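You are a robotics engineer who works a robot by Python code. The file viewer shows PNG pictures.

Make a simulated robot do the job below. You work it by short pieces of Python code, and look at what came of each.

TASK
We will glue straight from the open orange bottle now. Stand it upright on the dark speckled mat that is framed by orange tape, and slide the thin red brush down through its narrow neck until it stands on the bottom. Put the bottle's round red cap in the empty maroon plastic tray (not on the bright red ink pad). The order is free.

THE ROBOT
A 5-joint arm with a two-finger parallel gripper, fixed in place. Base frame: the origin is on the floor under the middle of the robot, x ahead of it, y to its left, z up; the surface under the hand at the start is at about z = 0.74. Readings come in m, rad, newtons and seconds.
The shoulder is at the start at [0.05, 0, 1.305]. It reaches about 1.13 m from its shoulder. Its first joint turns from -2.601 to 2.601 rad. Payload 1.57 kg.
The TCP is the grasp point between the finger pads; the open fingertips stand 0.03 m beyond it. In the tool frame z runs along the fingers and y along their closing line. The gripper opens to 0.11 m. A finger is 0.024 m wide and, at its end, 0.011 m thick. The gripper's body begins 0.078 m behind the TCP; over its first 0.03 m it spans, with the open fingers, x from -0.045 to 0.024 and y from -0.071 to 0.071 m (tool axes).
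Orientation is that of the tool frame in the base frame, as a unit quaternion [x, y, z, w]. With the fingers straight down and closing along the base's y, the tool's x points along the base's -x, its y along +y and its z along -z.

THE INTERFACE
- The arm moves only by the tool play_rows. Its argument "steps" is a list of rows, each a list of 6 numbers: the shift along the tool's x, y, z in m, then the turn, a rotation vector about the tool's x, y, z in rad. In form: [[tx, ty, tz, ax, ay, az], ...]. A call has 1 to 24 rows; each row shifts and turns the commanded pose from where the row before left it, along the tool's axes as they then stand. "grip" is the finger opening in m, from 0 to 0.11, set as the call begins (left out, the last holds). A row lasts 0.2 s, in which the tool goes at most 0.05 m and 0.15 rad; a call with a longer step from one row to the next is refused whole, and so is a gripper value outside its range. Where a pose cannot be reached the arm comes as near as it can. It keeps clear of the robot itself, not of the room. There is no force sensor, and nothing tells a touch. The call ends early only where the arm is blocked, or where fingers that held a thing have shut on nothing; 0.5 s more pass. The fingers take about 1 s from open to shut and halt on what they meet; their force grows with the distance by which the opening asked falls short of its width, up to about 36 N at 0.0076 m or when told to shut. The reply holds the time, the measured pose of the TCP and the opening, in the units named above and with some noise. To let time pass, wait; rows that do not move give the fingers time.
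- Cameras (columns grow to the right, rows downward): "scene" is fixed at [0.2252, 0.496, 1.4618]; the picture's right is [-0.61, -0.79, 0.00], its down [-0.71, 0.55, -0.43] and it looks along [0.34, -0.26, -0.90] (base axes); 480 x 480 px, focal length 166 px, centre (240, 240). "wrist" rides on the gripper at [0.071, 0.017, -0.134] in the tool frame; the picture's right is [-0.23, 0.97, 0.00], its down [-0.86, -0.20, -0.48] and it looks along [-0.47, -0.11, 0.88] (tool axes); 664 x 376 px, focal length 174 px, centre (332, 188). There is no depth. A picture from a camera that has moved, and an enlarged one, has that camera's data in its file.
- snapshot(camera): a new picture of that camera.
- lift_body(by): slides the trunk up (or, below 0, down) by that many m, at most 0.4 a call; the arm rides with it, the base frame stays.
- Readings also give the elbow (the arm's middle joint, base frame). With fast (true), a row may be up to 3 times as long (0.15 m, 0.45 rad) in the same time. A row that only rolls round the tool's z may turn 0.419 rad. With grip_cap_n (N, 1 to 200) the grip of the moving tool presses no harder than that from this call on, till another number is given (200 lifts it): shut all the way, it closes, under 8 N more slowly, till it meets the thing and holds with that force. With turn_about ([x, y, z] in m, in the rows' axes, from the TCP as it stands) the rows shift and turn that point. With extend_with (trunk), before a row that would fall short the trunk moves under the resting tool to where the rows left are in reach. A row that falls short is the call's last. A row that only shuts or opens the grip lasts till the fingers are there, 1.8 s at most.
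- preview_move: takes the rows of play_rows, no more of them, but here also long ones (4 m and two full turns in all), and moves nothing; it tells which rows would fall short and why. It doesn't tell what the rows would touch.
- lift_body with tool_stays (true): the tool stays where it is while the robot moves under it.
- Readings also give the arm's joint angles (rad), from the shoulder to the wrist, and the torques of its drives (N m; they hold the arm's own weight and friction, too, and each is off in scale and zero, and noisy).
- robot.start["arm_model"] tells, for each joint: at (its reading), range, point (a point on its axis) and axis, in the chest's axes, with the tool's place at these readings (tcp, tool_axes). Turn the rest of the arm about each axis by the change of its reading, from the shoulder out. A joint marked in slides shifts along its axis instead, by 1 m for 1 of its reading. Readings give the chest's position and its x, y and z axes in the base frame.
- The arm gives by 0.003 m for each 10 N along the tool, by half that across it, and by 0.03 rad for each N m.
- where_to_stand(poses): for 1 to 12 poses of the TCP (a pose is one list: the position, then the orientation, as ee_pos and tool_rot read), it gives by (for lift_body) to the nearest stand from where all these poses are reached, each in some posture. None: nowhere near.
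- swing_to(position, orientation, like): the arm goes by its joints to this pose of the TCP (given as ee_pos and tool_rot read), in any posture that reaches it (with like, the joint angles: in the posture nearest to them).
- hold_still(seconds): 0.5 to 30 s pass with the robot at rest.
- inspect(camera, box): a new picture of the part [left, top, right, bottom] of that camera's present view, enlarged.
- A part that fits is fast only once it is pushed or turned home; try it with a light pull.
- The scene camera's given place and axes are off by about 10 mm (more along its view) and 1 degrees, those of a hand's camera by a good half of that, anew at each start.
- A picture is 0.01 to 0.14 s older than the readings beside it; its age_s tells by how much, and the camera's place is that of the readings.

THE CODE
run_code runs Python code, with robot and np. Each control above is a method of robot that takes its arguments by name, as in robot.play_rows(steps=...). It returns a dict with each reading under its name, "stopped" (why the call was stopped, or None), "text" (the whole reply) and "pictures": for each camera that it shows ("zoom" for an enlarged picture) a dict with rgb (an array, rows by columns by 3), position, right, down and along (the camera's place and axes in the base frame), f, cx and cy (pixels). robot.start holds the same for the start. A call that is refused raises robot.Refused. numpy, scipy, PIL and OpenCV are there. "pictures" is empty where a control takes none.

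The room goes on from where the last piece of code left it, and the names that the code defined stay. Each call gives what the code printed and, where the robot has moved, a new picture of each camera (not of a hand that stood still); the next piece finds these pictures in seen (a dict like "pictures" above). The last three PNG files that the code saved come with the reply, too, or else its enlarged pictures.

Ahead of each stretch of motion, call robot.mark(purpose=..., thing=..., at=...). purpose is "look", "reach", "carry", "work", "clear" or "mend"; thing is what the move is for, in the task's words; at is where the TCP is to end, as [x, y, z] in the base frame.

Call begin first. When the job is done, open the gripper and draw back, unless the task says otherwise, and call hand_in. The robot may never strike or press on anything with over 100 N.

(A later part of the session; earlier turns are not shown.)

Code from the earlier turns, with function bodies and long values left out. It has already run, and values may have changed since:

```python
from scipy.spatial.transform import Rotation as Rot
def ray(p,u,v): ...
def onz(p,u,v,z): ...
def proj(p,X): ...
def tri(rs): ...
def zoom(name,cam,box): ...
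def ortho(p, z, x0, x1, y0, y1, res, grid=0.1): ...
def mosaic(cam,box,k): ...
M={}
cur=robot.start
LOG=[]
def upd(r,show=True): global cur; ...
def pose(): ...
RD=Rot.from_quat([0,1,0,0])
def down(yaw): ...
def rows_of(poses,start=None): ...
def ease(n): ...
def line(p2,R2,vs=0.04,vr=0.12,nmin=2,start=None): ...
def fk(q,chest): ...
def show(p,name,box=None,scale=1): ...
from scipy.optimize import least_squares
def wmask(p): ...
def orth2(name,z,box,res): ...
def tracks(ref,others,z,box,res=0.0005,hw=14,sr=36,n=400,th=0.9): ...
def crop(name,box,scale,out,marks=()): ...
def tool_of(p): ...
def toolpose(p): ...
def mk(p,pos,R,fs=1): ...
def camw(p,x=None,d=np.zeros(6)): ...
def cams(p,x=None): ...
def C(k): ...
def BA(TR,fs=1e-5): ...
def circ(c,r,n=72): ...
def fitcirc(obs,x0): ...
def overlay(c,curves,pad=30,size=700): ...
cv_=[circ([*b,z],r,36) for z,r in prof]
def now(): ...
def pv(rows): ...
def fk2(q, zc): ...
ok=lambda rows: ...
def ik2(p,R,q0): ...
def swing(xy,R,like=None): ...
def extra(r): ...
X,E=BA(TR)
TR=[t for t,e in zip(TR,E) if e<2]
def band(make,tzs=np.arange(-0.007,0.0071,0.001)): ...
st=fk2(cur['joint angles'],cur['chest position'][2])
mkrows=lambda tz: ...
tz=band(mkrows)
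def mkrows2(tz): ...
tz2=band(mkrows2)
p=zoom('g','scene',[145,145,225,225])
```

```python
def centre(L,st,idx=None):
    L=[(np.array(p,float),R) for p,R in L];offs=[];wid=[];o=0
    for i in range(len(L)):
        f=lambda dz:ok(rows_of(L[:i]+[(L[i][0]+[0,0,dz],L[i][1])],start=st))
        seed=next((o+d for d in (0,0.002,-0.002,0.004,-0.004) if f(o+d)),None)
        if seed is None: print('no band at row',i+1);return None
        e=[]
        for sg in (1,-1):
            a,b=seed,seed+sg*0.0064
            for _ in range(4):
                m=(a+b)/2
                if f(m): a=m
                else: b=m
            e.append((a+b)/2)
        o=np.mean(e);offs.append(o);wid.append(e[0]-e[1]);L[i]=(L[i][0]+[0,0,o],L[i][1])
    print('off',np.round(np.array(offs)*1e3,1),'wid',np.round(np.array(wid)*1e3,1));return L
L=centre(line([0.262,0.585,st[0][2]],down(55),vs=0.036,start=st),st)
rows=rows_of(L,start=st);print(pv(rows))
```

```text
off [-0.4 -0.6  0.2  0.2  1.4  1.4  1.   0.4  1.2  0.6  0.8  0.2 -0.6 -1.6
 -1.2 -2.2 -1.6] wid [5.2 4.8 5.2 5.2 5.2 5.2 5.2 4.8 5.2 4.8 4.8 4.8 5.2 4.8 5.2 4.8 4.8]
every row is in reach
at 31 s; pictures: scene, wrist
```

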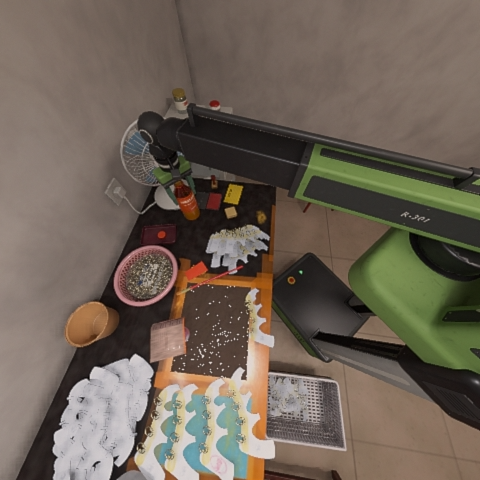

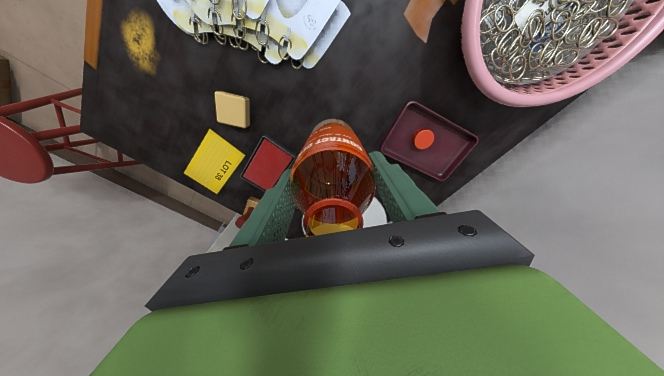

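```python
extra(upd(robot.play_rows(steps=rows)))
M['w8']=mosaic('wrist',[0,0,664,282],4);M['w8']['rd']=LOG[-1]
show(M['w8'],'a.png',scale=0.6)
```

```text
t 33.4 pos [0.4515, 0.5067, 0.9596] rot [-0.292, 0.956, -0.001, 0.002] open 0.0705 q [-0.902, 0.0, 0.0, 0.126, -0.002, -1.567, 0.307] tq [0.18, 0.0, 0.04, 0.35, 0.05, -0.1, -0.03] chest [0.001, -0.0004, 1.1975] stopped None
  >> out of reach, approached as far as the arm can: row 10 (row 10: the arm can't take that pose from this posture; short by 0.012 m and 0.017 rad)
at 33 s; pictures: scene, wrist, a.png
```

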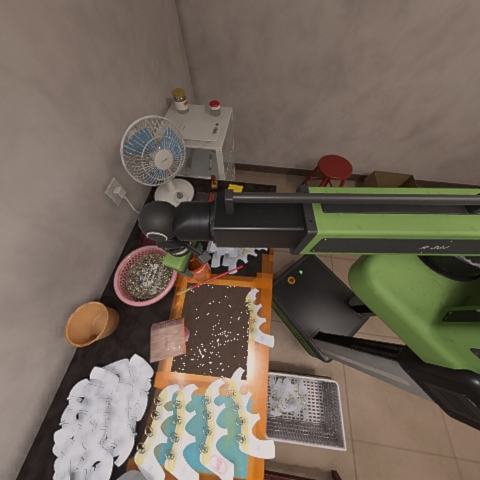

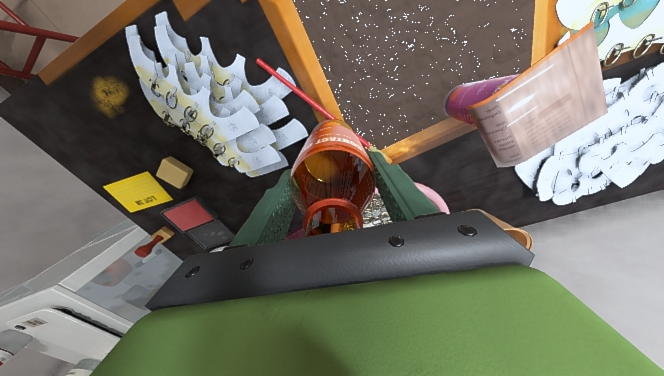

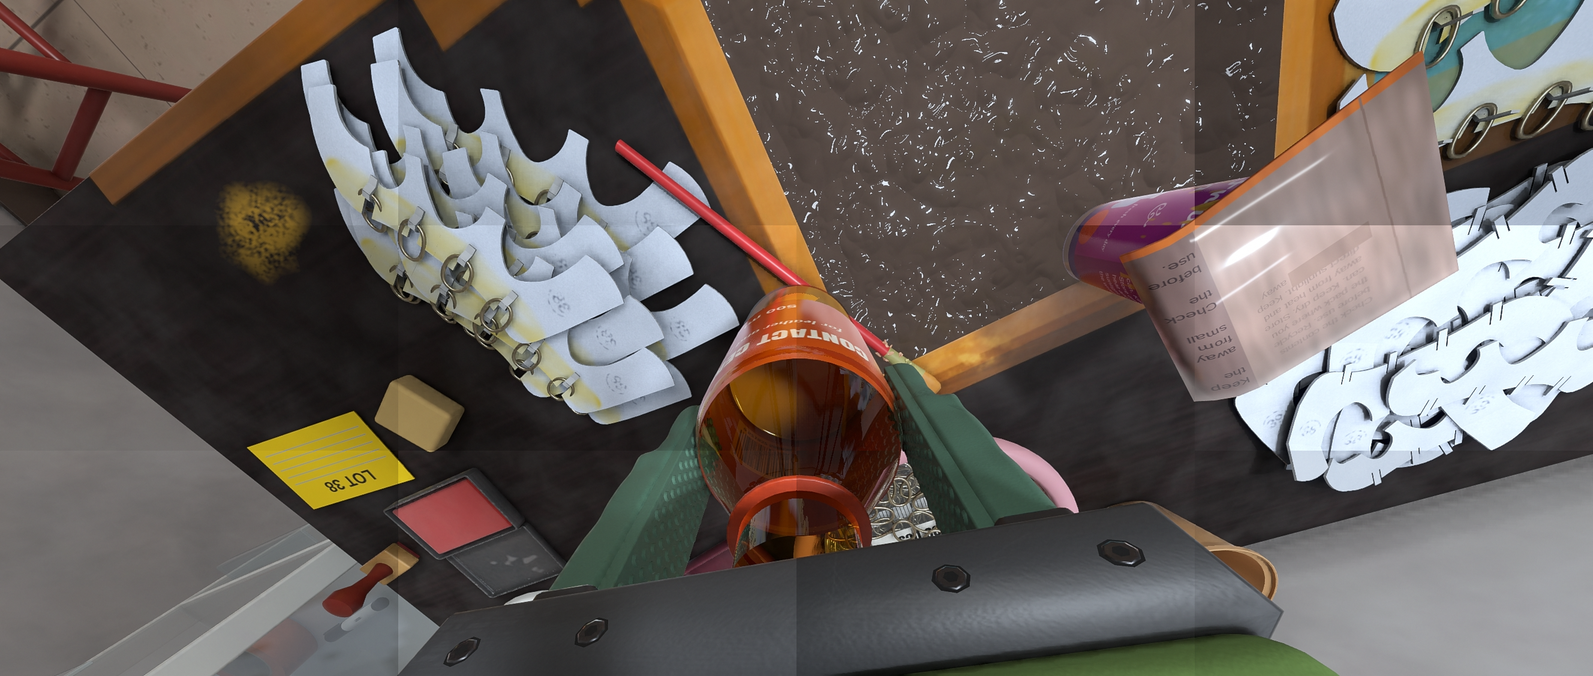

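```python
def bmask(k):
    m=np.full(M[k]['rgb'].shape[:2],255,'u1');m[460:,1140:1520]=0;M[k]['mask']=m
bmask('w7');bmask('w8')
TR+=tracks('w7',['w0','w1','w3','w5','w6','s0'],0.745,(0.25,0.95,-0.1,0.75),n=200)
TR+=tracks('w8',['w1','w3','w5','w6','s0'],0.745,(0.05,0.85,-0.1,0.9),n=700)
X,E=BA(TR);TR=[t for t,e in zip(TR,E) if e<2];X=X[E<2];E=E[E<2]
for a,b_ in [((628,940),(1120,260)),((636,1160),(1422,53)),((424,1215),(1458,270)),((438,985),(1195,400))]:
    print(tri([ray(C('s0'),*a),ray(C('w8'),b_[0]/.6,b_[1]/.6)]))
print('can',fitcirc([(C('s0'),*uv) for uv in[(659,1043),(650,1013),(645,1082)]]+[(C('w8'),u/.6,v/.6) for u,v in[(1063,252),(1075,278),(1085,212)]],[0.32,0.72,0.745,0.03]))
for uv in [(644,734),(1025,765),(1000,1322),(544,1270)]: print('mat',onz(C('s0'),*uv,0.742))
m=(np.linalg.norm(X[:,:2]-[0.28,0.58],axis=1)<0.1);print(m.sum(),np.percentile(X[m,2],[10,50,90]))
m=(np.linalg.norm(X[:,:2]-[0.545,0.115],axis=1)<0.03);print(m.sum(),np.percentile(X[m,2],[10,50,90]))
print('end',tri([ray(C('s0'),974,638.5),ray(C('w8'),619/.6,146/.6),ray(C('w3'),308/.6,189/.6)]))
print('tip',tri([ray(C('s0'),580,805),ray(C('w8'),938/.6,390/.6)]))
```

```text
x [-0.0042 -0.002   0.0078 -0.0048  0.0019 -0.0127  0.0069 -0.0038 -0.001
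 -0.0011 -0.0003 -0.0046  0.001  -0.0003  0.     -0.    ]
sd [0.0004 0.0002 0.0008 0.0013 0.0011 0.001  0.001  0.0009 0.0011 0.0013
 0.0012 0.0009 0.0002 0.0001 0.     0.    ]
{'w0': array([-0.0003,  0.0003, -0.0001, -0.0006,  0.0012,  0.0008]), 'w1': array([ 0.    , -0.0004,  0.0001,  0.    ,  0.0003, -0.0012]), 'w2': array([ 0.0001, -0.0001,  0.    ,  0.    ,  0.001 ,  0.0001]), 'w3': array([-0.0004, -0.0005, -0.0007, -0.0013,  0.0009,  0.0002]), 'w4': array([ 0.0006,  0.0005, -0.0002, -0.0007, -0.0008,  0.    ]), 'w5': array([-0.0001, -0.0006,  0.0002,  0.0011, -0.0008,  0.0013]), 'w6': array([-0.    , -0.0002,  0.0004,  0.0004, -0.0005, -0.0003]), 'w7': array([ 0.0001,  0.0002,  0.    , -0.0001, -0.0002,  0.0006]), 'w8': array([-0.    ,  0.0008,  0.0002,  0.0005, -0.0002,  0.001 ])}
err pct [0.1005 0.2049 0.4395 0.8057] fing [-1.5 -0.5  0.1 -0.2 -1.3  0.7  1.4  1.3  0.7 -0.   0.3 -1.5 -1.4 -0.1
  1.6 -0.3] sf []
(array([0.3469, 0.6286, 0.8697]), [0.0005239905155092024, 0.0005239905155093262])
(array([0.2566, 0.6697, 0.8858]), [0.00031848732955677017, 0.0003184873295567817])
(array([0.2986, 0.7595, 0.8857]), [1.8144886047017184e-05, 1.8144886046951885e-05])
(array([0.3884, 0.718 , 0.8703]), [0.0003024661117584642, 0.0003024661117584057])
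can (array([0.3202, 0.693 , 0.7434, 0.0262]), np.float64(0.000810589157843062))
mat [0.4811 0.5823 0.742 ]
mat [0.2988 0.3814 0.742 ]
mat [0.0682 0.5886 0.742 ]
mat [0.2484 0.7826 0.742 ]
Traceback (most recent call last):
  File "code28", line 11, in <module>
    m=(np.linalg.norm(X[:,:2]-[0.28,0.58],axis=1)<0.1);print(m.sum(),np.percentile(X[m,2],[10,50,90]))
                                                                     ~~~~~~~~~~~~~^^^^^^^^^^^^^^^^^^^
IndexError: index -1 is out of bounds for axis 0 with size 0
at 33 s; pictures: none, as the robot has not moved
```

```python
T2=tracks('w8',['s0'],0.742,(0.15,0.44,0.42,0.68),n=200,th=0.7,sr=16);print(len(T2))
def tripts(T):
    cs={k:C(k) for k in {k for t in T for k in t}}
    o=[tri([ray(cs[k],*uv) for k,uv in t.items()]) for t in T];return np.array([a for a,_ in o]),np.array([max(e) for _,e in o])
if T2:
    P,e=tripts(T2);print(np.percentile(P[:,2],[10,50,90]),np.percentile(e,[10,50,90]))
m=(np.linalg.norm(X[:,:2]-[0.545,0.115],axis=1)<0.03);print(m.sum(),np.percentile(X[m,2],[10,50,90]))
print('end',tri([ray(C('s0'),974,638.5),ray(C('w8'),619/.6,146/.6),ray(C('w3'),308/.6,189/.6)]))
print('tip',tri([ray(C('s0'),580,805),ray(C('w8'),938/.6,390/.6)]))
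```

```text
5
[0.7354 0.7411 0.7599] [0.0001 0.0006 0.0026]
104 [0.7405 0.7406 0.7407]
end (array([0.3918, 0.3542, 0.7463]), [7.186807705658032e-05, 8.334343087907899e-05, 1.5771189224378854e-05])
tip (array([0.4633, 0.6402, 0.7477]), [0.000632760856024277, 0.0006327608560243846])
at 33 s; pictures: none, as the robot has not moved
```

```python
robot.mark(purpose='carry',thing='the open orange bottle',at=[0.25,0.562,0.886])
swing([0.25,0.562],down(60))
M['w9']=mosaic('wrist',[0,0,664,282],4);M['w9']['rd']=LOG[-1];bmask('w9')
show(M['w9'],'a.png',scale=0.6)
A=[ortho(C(k),0.742,0.15,0.45,0.40,0.70,0.0005,grid=0.05) for k in('s0','w8','w9')];show(np.hstack(A),'b.png')
```

```text
goal [0.25   0.562  0.9595] [-1.229  0.     0.     0.076  0.    -1.571  0.182]
t 35.5 pos [0.2491, 0.5607, 0.9617] rot [-0.502, 0.865, 0.0, 0.001] open 0.0705 q [-1.229, 0.0, 0.0, 0.075, 0.0, -1.569, 0.178] tq [0.28, -0.02, 0.02, -0.25, 0.03, 0.01, -0.03] chest [0.0007, -0.0003, 1.1975] stopped None
at 36 s; pictures: scene, wrist, a.png, b.png
```

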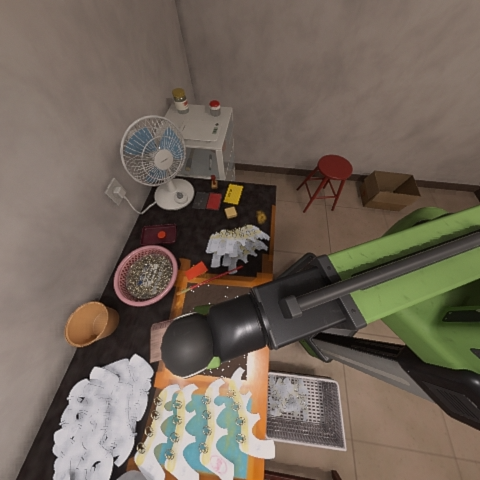

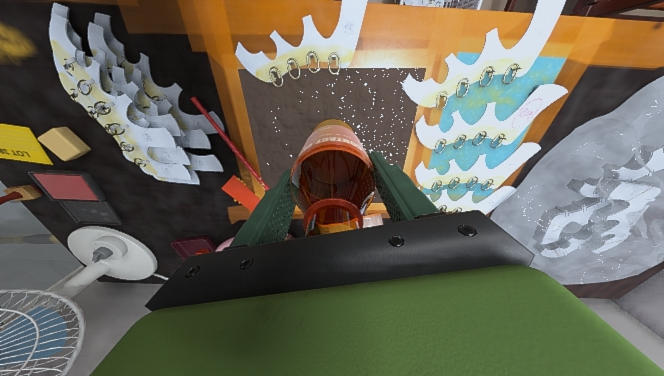

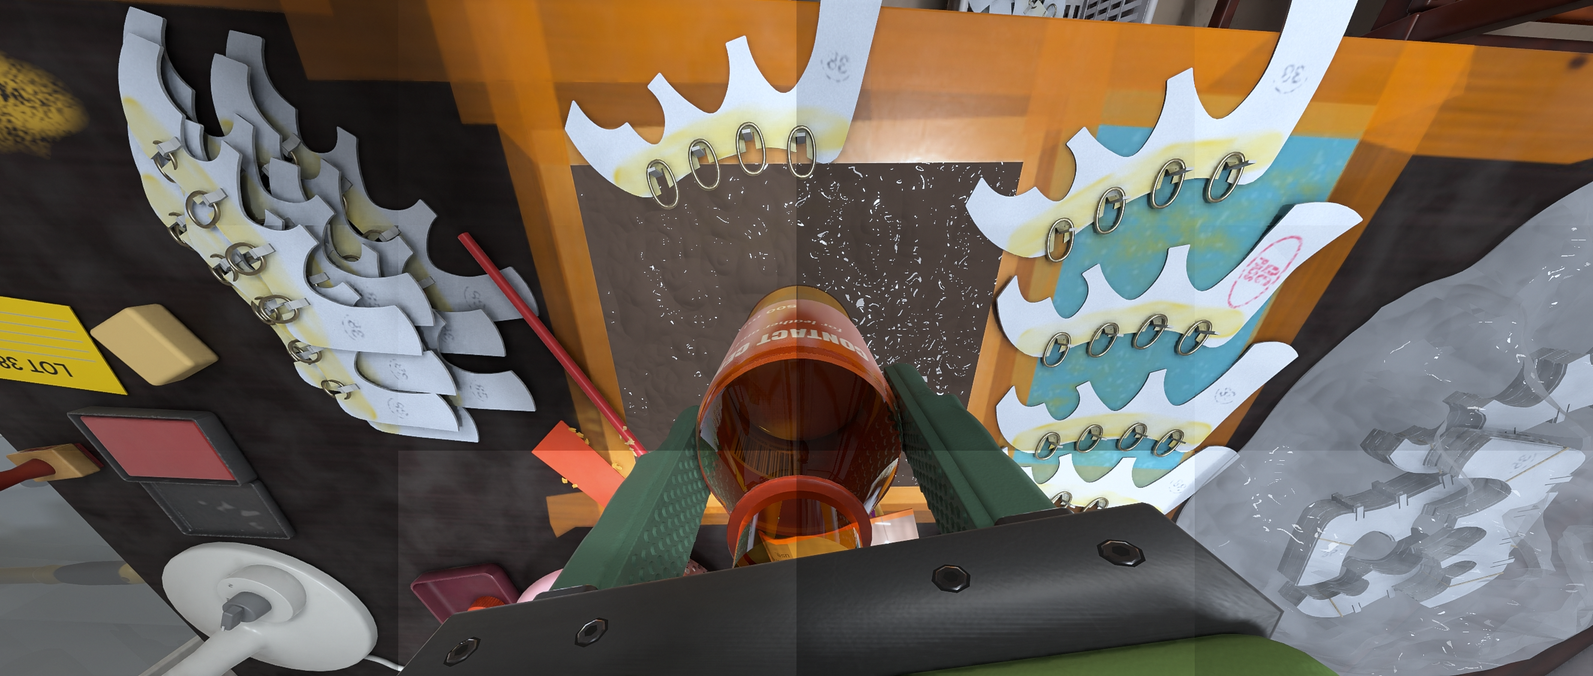

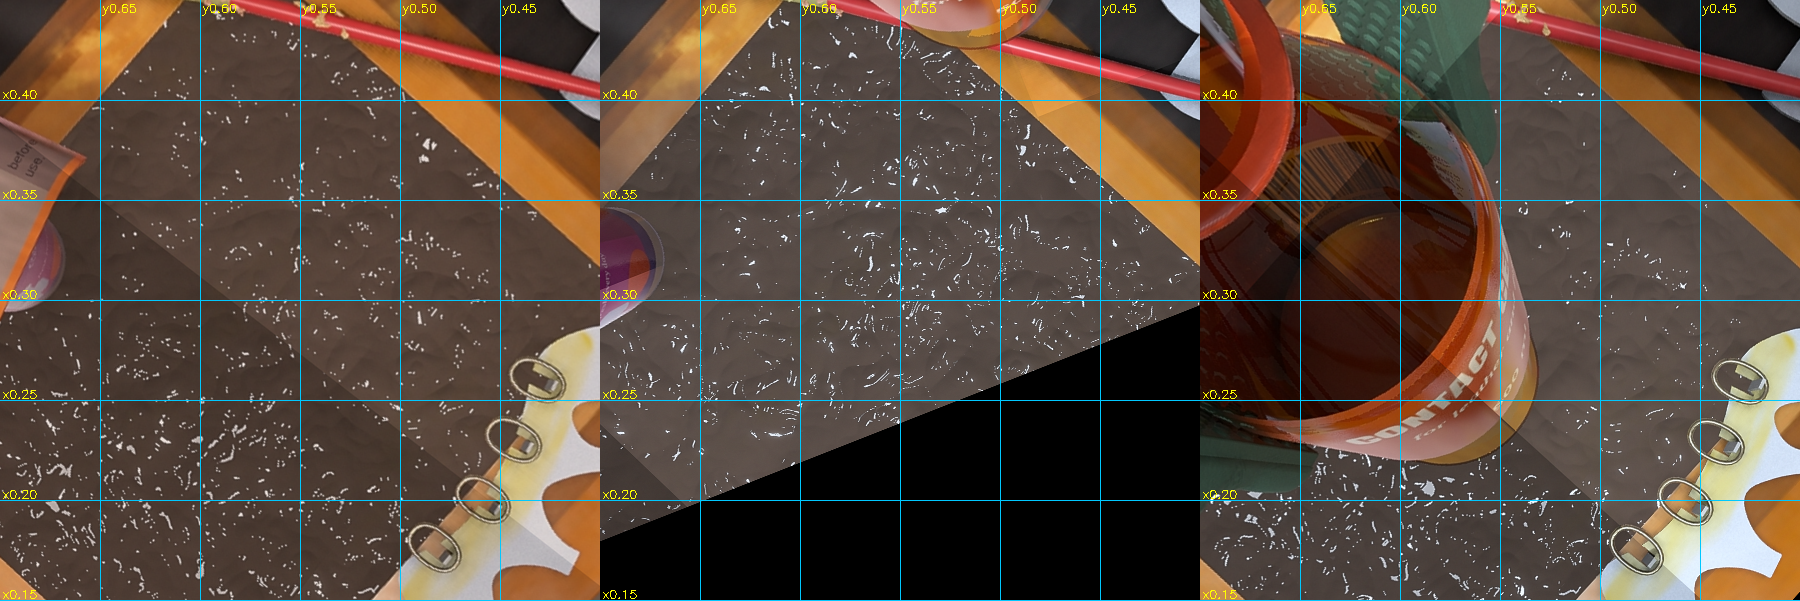

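```python
TR+=tracks('w9',['w1','w3','w5','w8','s0'],0.745,(-0.1,0.85,-0.1,0.95),n=700)
X,E=BA(TR);TR=[t for t,e in zip(TR,E) if e<2];X=X[E<2];E=E[E<2]
h=[tri([ray(C('s0'),*a),ray(C('w9'),b_[0]/.6,b_[1]/.6)])[0] for a,b_ in[((1025,765),(570,164)),((1000,1322),(1023,162))]];print(h)
if max(a[2] for a in h)<0.7435:
    extra(upd(robot.lift_body(by=1.1233-1.1975)))
    M['w10']=mosaic('wrist',[0,0,664,282],4);M['w10']['rd']=LOG[-1];bmask('w10')
    show(M['w10'],'a.png',scale=0.6);print(cur['chest axes'])
```

```text
x [-0.0043 -0.0021  0.008  -0.0047  0.0023 -0.0131  0.0069 -0.0044 -0.0006
 -0.0017 -0.0007 -0.0052  0.0009 -0.0004  0.      0.    ]
sd [0.0004 0.0002 0.0007 0.001  0.001  0.0009 0.0007 0.0007 0.0009 0.001
 0.0011 0.0008 0.0002 0.0001 0.     0.    ]
{'w0': array([-0.0002,  0.0001, -0.0001, -0.0006,  0.0012,  0.0009]), 'w1': array([ 0.0001, -0.0005,  0.0002, -0.0001,  0.0005, -0.0011]), 'w2': array([ 0.0001, -0.0003,  0.    , -0.0001,  0.0011,  0.0002]), 'w3': array([-0.0005, -0.0003, -0.0006, -0.0013,  0.0012,  0.0003]), 'w4': array([ 0.0005,  0.0007, -0.0002, -0.0007, -0.0007,  0.0001]), 'w5': array([-0.0002, -0.0006,  0.0002,  0.0011, -0.0006,  0.0014]), 'w6': array([-0.0001, -0.0002,  0.0005,  0.0004, -0.0004, -0.0002]), 'w7': array([-0.    ,  0.0002,  0.0001, -0.0001, -0.0001,  0.0007]), 'w8': array([-0.0004,  0.0005,  0.0001,  0.0003, -0.0004,  0.0011]), 'w9': array([ 0.0007,  0.0004, -0.0002,  0.001 , -0.    , -0.0004])}
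err pct [0.0989 0.2064 0.4449 0.8902] fing [-1.5 -0.6  0.  -0.3 -1.2  0.7  1.5  1.4  0.8 -0.1  0.4 -1.5 -1.3 -0.
  1.6 -0.2] sf []
[array([0.298 , 0.3809, 0.743 ]), array([0.0675, 0.5881, 0.7416])]
t 36.8 pos [0.2509, 0.5608, 0.8861] rot [-0.502, 0.865, 0.0, 0.001] open 0.0705 q [-1.229, 0.0, 0.0, 0.077, 0.0, -1.569, 0.178] tq [-0.25, 0.0, 0.02, 0.21, 0.0, -0.07, 0.01] chest [0.0002, 0.0004, 1.1226] stopped None
[[1.0, 0.0, 0.0001], [0.0, 1.0, -0.0003], [-0.0001, 0.0003, 1.0]]
at 37 s; pictures: scene, wrist, a.png
```

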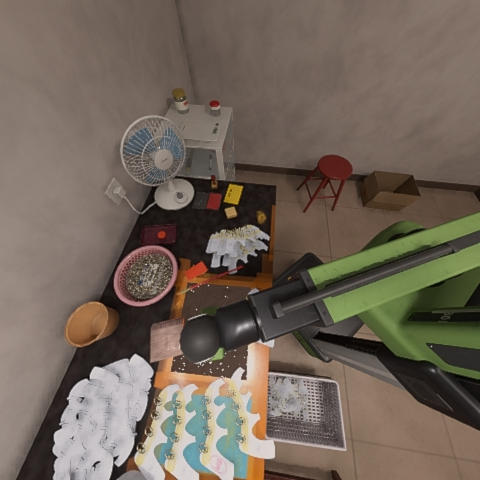

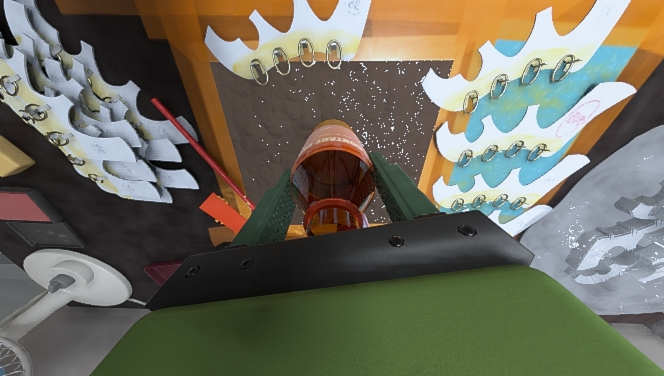

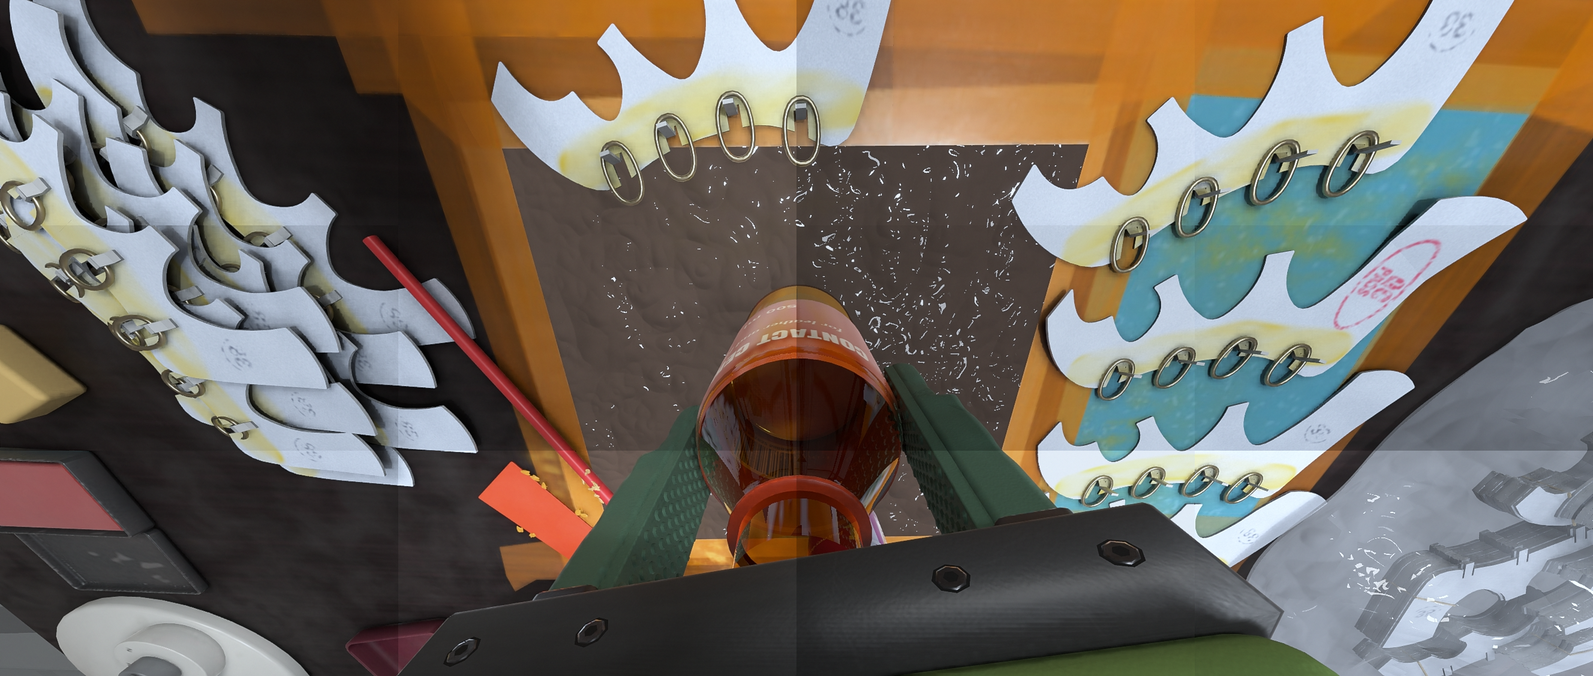

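```python
robot.mark(purpose='clear',thing='the open orange bottle',at=[0.25,0.561,1.005])
extra(upd(robot.play_rows(steps=[[0]*6],grip=0.098)))
extra(upd(robot.lift_body(by=0.12)))
M['w11']=mosaic('wrist',[0,0,664,282],4);M['w11']['rd']=LOG[-1]
m=np.full(M['w11']['rgb'].shape[:2],255,'u1');m[420:720,1210:1450]=0;M['w11']['mask']=m
TR+=tracks('w10',['w3','w8','w9','w11','s0'],0.745,(-0.1,0.85,-0.1,0.95),n=400)
TR+=tracks('w11',['w1','w3','w8','w9','s0'],0.745,(-0.1,0.85,-0.1,0.95),n=300)
X,E=BA(TR);TR=[t for t,e in zip(TR,E) if e<2];X=X[E<2];E=E[E<2]
b2=C('w10')['tool'][0][:2];print(b2,C('w11')['tool'][0])
prof=[(0.744,0.035),(0.885,0.035),(0.933,0.0184),(0.950,0.0148)]
show(overlay(C('w11'),[circ([*b2,z],r,36) for z,r in prof],pad=60,size=800),'a.png')
A=[ortho(C(k),0.747,0.34,0.49,0.32,0.66,0.0004,grid=0.02) for k in('s0','w3','w8','w9','w10','w11')];show(np.hstack([np.vstack(A[:3]),np.vstack(A[3:])]),'b.png')
```

```text
t 37.8 pos [0.2497, 0.5618, 0.8849] rot [-0.502, 0.865, 0.0, 0.001] open 0.0984 q [-1.229, 0.0, 0.0, 0.077, 0.0, -1.569, 0.178] tq [0.07, 0.01, 0.05, -0.07, 0.0, 0.0, 0.0] chest [-0.0011, -0.0, 1.1228] stopped None
t 39.6 pos [0.2509, 0.5619, 1.0047] rot [-0.502, 0.865, 0.0, 0.001] open 0.0984 q [-1.229, 0.0, 0.0, 0.075, 0.0, -1.569, 0.178] tq [-0.02, -0.01, 0.05, -0.21, 0.03, 0.01, 0.0] chest [0.0003, -0.0002, 1.2439] stopped None
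x [-0.0043 -0.0021  0.0083 -0.005   0.0024 -0.0131  0.0068 -0.0046 -0.0015
 -0.001  -0.0011 -0.0052  0.0008 -0.0004  0.     -0.    ]
sd [0.0003 0.0002 0.0007 0.0009 0.0009 0.0008 0.0006 0.0006 0.0008 0.0008
 0.0009 0.0008 0.0002 0.0001 0.     0.    ]
{'w0': array([-0.0002,  0.0002, -0.0001, -0.0007,  0.001 ,  0.001 ]), 'w1': array([ 0.0001, -0.0004,  0.0001, -0.    ,  0.0002, -0.001 ]), 'w10': array([-0.0003,  0.0009, -0.    ,  0.0002,  0.0005, -0.0004]), 'w11': array([-0.0002, -0.0004,  0.0008, -0.0007,  0.001 , -0.0007]), 'w2': array([ 0.0003, -0.0002,  0.    , -0.    ,  0.0009,  0.0003]), 'w3': array([-0.0006, -0.0004, -0.0007, -0.0013,  0.001 ,  0.0004]), 'w4': array([ 0.0005,  0.0006, -0.0002, -0.0007, -0.0008,  0.0002]), 'w5': array([-0.0002, -0.0006,  0.0002,  0.001 , -0.0008,  0.0015]), 'w6': array([-0.0001, -0.0003,  0.0005,  0.0002, -0.0006, -0.0001]), 'w7': array([ 0.    ,  0.0001,  0.0001, -0.0002, -0.0003,  0.0008]), 'w8': array([-0.0003,  0.0004, -0.    ,  0.0001, -0.0009,  0.0013]), 'w9': array([ 0.0009,  0.0002, -0.0007,  0.0003, -0.0005, -0.0004])}
err pct [0.0963 0.1953 0.4054 0.8096] fing [-1.6 -0.6 -0.1 -0.3 -1.1  0.7  1.5  1.3  0.9 -0.2  0.4 -1.6 -1.4 -0.
  1.5 -0.2] sf []
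[0.2506 0.562 ] [0.2505 0.5614 1.0057]
box (1144, 384, 1520, 760) scale 2.127659574468085
at 40 s; pictures: scene, wrist, a.png, b.png
```

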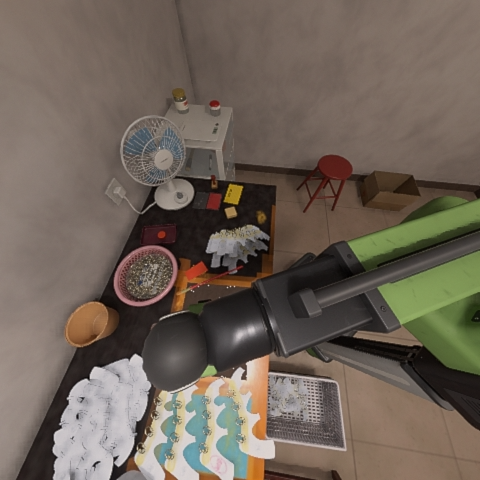

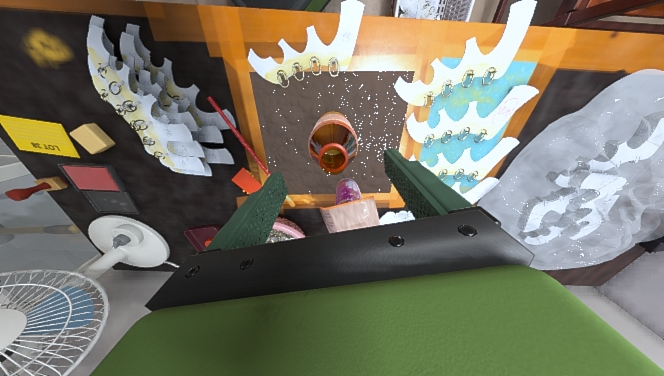

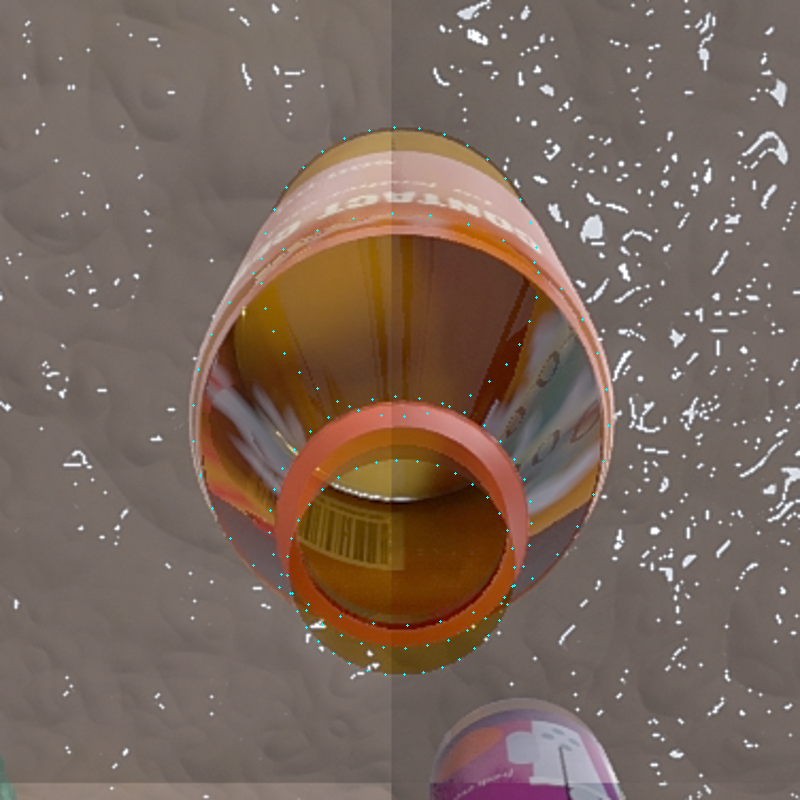

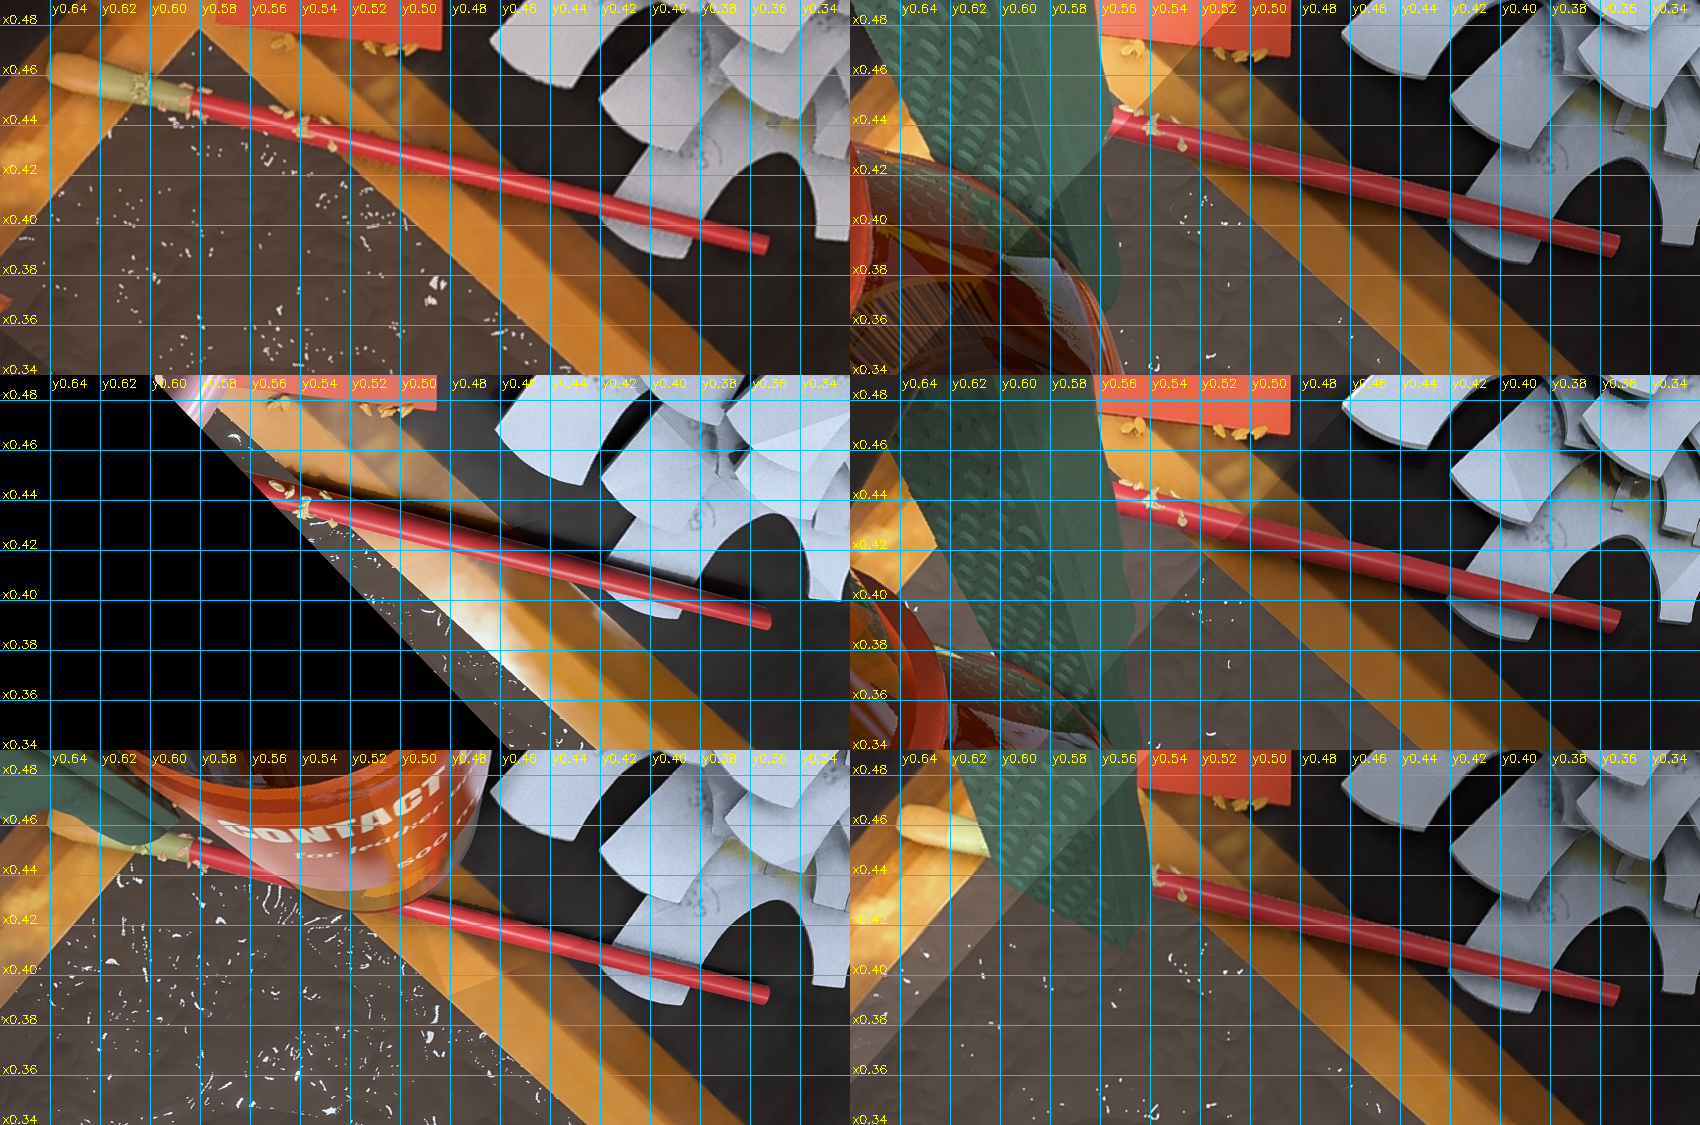

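```python
Bend=np.array([0.392,0.353,0.747]);Btip=np.array([0.4622,0.641,0.747]);bd=(Btip-Bend)/np.linalg.norm(Btip-Bend)
byaw=np.degrees(np.arctan2(bd[1],bd[0]));G=Bend+0.016*bd
for tilt in (3,4,4.5,5):
    Rg=Rot.from_euler('z',byaw,degrees=True)*Rot.from_euler('y',tilt,degrees=True)*RD
    Pg=G-Rg.apply([0,0,0.0258]);print(tilt,Rg.apply([0,0,1]),Pg,np.round(ik2(Pg,Rg,cur['joint angles'])[0],4),ik2(Pg,Rg,cur['joint angles'])[1])
Rg=Rot.from_euler('z',byaw,degrees=True)*Rot.from_euler('y',5,degrees=True)*RD;Pg=G-Rg.apply([0,0,0.0258])
def jline(q1,n):
    q0=np.array(cur['joint angles']);zc=cur['chest position'][2]
    return [fk2(q0+(np.array(q1)-q0)*s,zc) for s in ease(n)],fk2(q0,zc)
L,st=jline(ik2(Pg,Rg,cur['joint angles'])[0],7)
rows=rows_of(L,start=st);print(np.linalg.norm(np.array(rows)[:,:3],axis=1),pv(rows))
print(robot.where_to_stand(poses=[[*map(float,Pg),*map(float,Rg.as_quat())]])['text'])
```

```text
3 [-0.0124 -0.0508 -0.9986] [0.3961 0.3699 0.7728] [-0.8304  0.      0.     -0.0028 -0.0252 -1.6167 -0.5019] 1.010438471276746
4 [-0.0165 -0.0678 -0.9976] [0.3962 0.3703 0.7727] [-0.8346  0.      0.      0.0013 -0.0333 -1.6321 -0.4981] 1.010157396469193
4.5 [-0.0186 -0.0762 -0.9969] [0.3963 0.3705 0.7727] [-0.8367  0.      0.      0.0033 -0.0374 -1.6399 -0.4963] 1.0099867926500088
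5 [-0.0206 -0.0847 -0.9962] [0.3963 0.3707 0.7727] [-0.8388  0.      0.      0.0053 -0.0414 -1.6477 -0.4945] 1.0097961613681425
[0.0254 0.0361 0.0419 0.0431 0.0401 0.0332 0.0227] every row is in reach
by: None
at 40 s; pictures: scene, wrist
```

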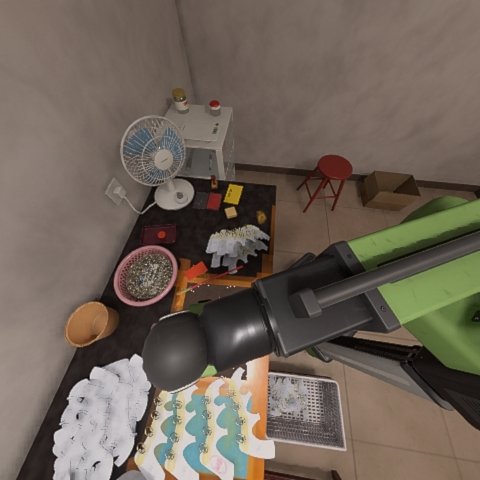

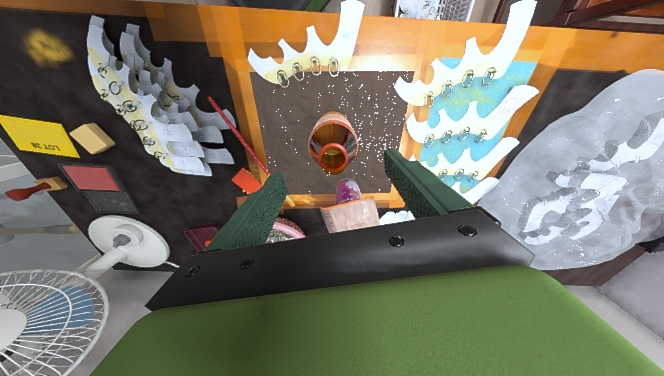

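```python
robot.mark(purpose='reach',thing='the thin red brush',at=[float(v) for v in Pg])
extra(upd(robot.play_rows(steps=rows,grip=0.026)))
if np.linalg.norm(np.array(cur['ee_pos'][:2])-Pg[:2])>0.005: swing(Pg[:2],Rg)
extra(upd(robot.lift_body(by=1.0098+0.025-cur['chest position'][2])))
M['w12']=mosaic('wrist',[0,0,664,282],4);M['w12']['rd']=LOG[-1]
M['s12']=mosaic('scene',[160,210,320,370],6);M['s12']['rd']=LOG[-1]
show(M['w12'],'a.png',scale=0.6);show(M['s12'],'b.png')
```

```text
t 41.6 pos [0.3951, 0.3708, 1.0055] rot [-0.615, 0.788, -0.027, -0.035] open 0.0449 q [-0.84, 0.0, 0.0, 0.005, -0.04, -1.649, -0.489] tq [-0.26, -0.01, 0.04, 0.72, -0.08, -0.07, 0.01] chest [0.0001, 0.0004, 1.2433] stopped None
t 44.4 pos [0.3944, 0.3714, 0.7976] rot [-0.615, 0.787, -0.027, -0.036] open 0.0268 q [-0.841, 0.0, 0.0, 0.005, -0.04, -1.649, -0.489] tq [-0.25, -0.01, 0.01, -0.19, -0.05, -0.14, 0.0] chest [-0.0008, -0.0002, 1.0347] stopped None
at 44 s; pictures: scene, wrist, a.png, b.png
```

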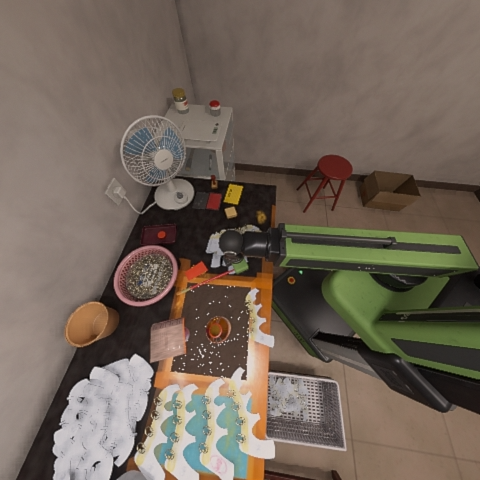

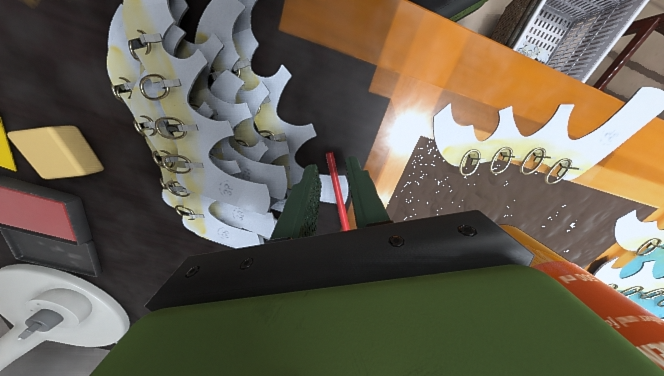

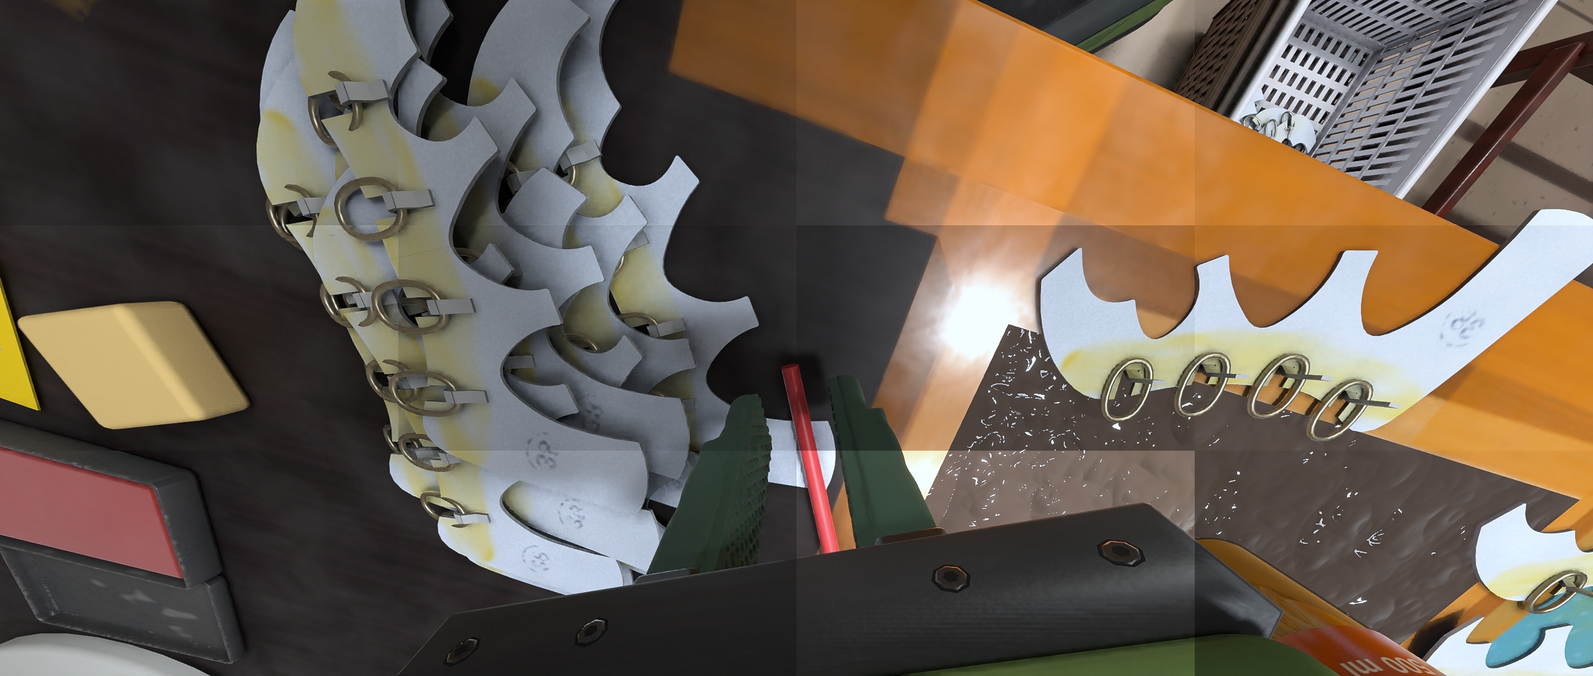

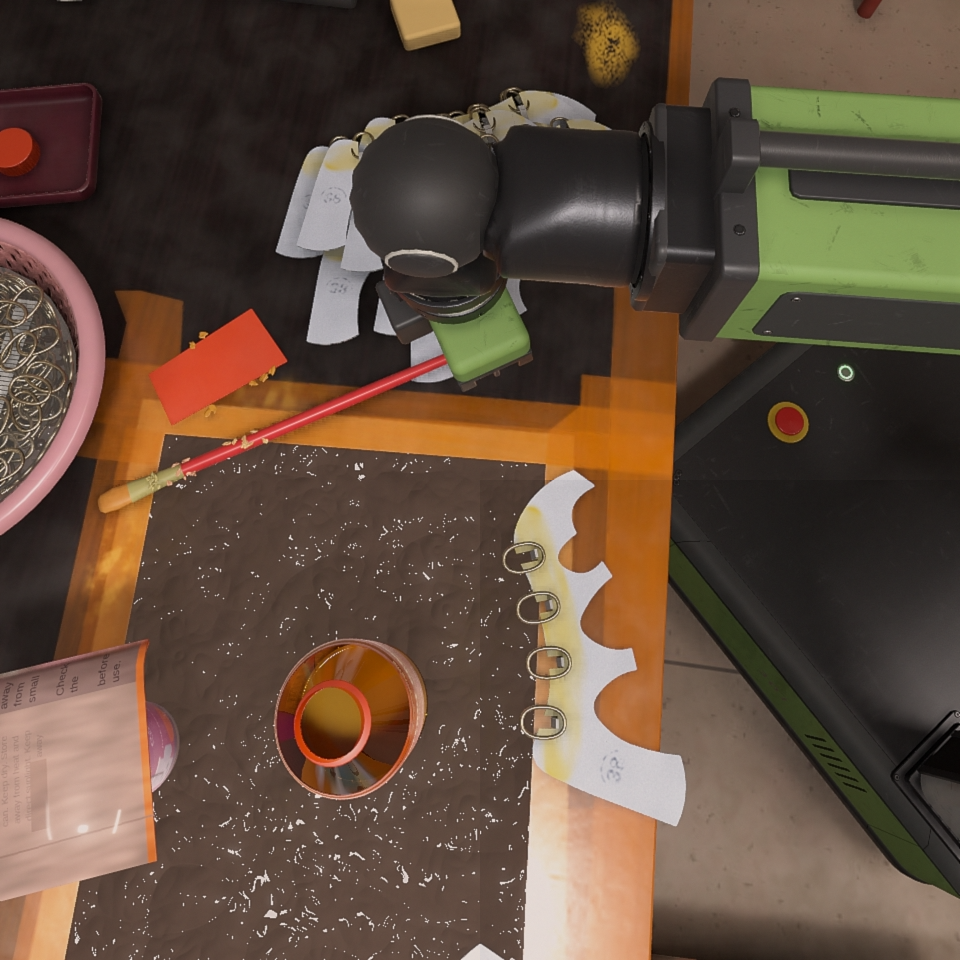

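```python
TR+=tracks('w12',['w1','w3','w8','w9','w10','s0'],0.745,(0.05,0.7,0.1,0.7),n=400)
X,E=BA(TR);TR=[t for t,e in zip(TR,E) if e<2];X=X[E<2];E=E[E<2]
c=C('w12');t,R=c['tool'];print(t,R.apply([0,0,1]))
e,_=tri([ray(C('s0'),974.5,638.5),ray(C('w8'),617/.6,145/.6),ray(C('w3'),306/.6,191/.6),ray(c,790/.6,368/.6),ray(C('w10'),370/.6,238/.6)]);print(e,_)
print('end in tool after 25 mm',R.inv().apply(e-(t-[0,0,0.025])))
print('paper corner',tri([ray(c,750/.6,296/.6),ray(C('s0'),1006,610),ray(C('w8'),570/.6,130/.6)]))
print('tape corner',tri([ray(c,938/.6,236/.6),ray(C('s0'),1061,705),ray(C('w10'),402/.6,96/.6)]))
print('mat corner',tri([ray(c,1008/.6,325/.6),ray(C('s0'),1025,765),ray(C('w10'),504/.6,149/.6)]))
print('tip corners',[(t+R.apply([x,0,0.03]))[2] for x in(-0.012,0.012)])
crop('w12',(1150,540,1550,940),2.2,'a.png',[proj(c,Bend+s*bd) for s in np.arange(0,0.11,0.02)]+[proj(c,t-[0,0,0.025]+R.apply([x,y,0.03])) for x in(-0.012,0.012) for y in(-0.0245,-0.0134,0.0134,0.0245)])
show(overlay(C('s12'),[circ([*b2,z],r,36) for z,r in prof],pad=20,size=800),'b.png')
```

```text
x [-0.0042 -0.002   0.008  -0.0051  0.0022 -0.0132  0.0067 -0.0044 -0.0012
 -0.001  -0.0009 -0.0053  0.0009 -0.0004  0.      0.    ]
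sd [0.0003 0.0002 0.0007 0.0008 0.0008 0.0008 0.0006 0.0006 0.0007 0.0007
 0.0009 0.0008 0.0002 0.0001 0.     0.    ]
{'w0': array([-0.0002,  0.0004, -0.0001, -0.0006,  0.0012,  0.0009]), 'w1': array([ 0.0001, -0.0004,  0.0001,  0.0001,  0.0002, -0.0011]), 'w10': array([-0.0003,  0.0011, -0.    ,  0.    ,  0.0007, -0.0004]), 'w11': array([-0.0002, -0.0003,  0.0008, -0.0008,  0.0013, -0.0007]), 'w12': array([ 0.0002, -0.0008,  0.    ,  0.0016, -0.0016,  0.0008]), 'w2': array([ 0.0003, -0.0002,  0.0001,  0.0001,  0.0009,  0.0003]), 'w3': array([-0.0006, -0.0004, -0.0007, -0.0011,  0.0011,  0.0004]), 'w4': array([ 0.0005,  0.0005, -0.0002, -0.0006, -0.0007,  0.0002]), 'w5': array([-0.0002, -0.0006,  0.0002,  0.0012, -0.0007,  0.0014]), 'w6': array([-0.0001, -0.0002,  0.0004,  0.0003, -0.0004, -0.0002]), 'w7': array([-0.    ,  0.0001,  0.0001, -0.0001, -0.0001,  0.0008]), 'w8': array([-0.0003,  0.0005, -0.0001, -0.    , -0.0007,  0.0013]), 'w9': array([ 0.0009,  0.0004, -0.0007,  0.0002, -0.0002, -0.0004])}
err pct [0.0992 0.2086 0.4322 0.8799] fing [-1.5 -0.6 -0.  -0.3 -1.2  0.8  1.5  1.4  0.8 -0.1  0.4 -1.6 -1.4  0.
  1.6 -0.2] sf []
[0.395  0.3709 0.7977] [-0.0212 -0.0847 -0.9962]
[0.3917 0.3532 0.7472] [0.0006228610784337076, 0.00037519203743239534, 0.0012789250629430015, 0.0007893583639298035, 0.0008209010473509854]
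end in tool after 25 mm [ 0.0156 -0.0011  0.027 ]
paper corner (array([0.3951, 0.3202, 0.7412]), [0.0007849854103973001, 0.0005356528099036772, 0.00026250471777968643])
tape corner (array([0.316 , 0.3339, 0.7405]), [0.00046185416127008294, 0.0004768180531204656, 0.0008973190905390034])
mat corner (array([0.299 , 0.3804, 0.7391]), [7.715957721609527e-05, 0.0002146979916423565, 0.00025150626270181275])
tip corners [np.float64(0.766741783497822), np.float64(0.7688358774777053)]
box (254, 620, 450, 816) scale 4.081632653061225
at 44 s; pictures: a.png, b.png
```

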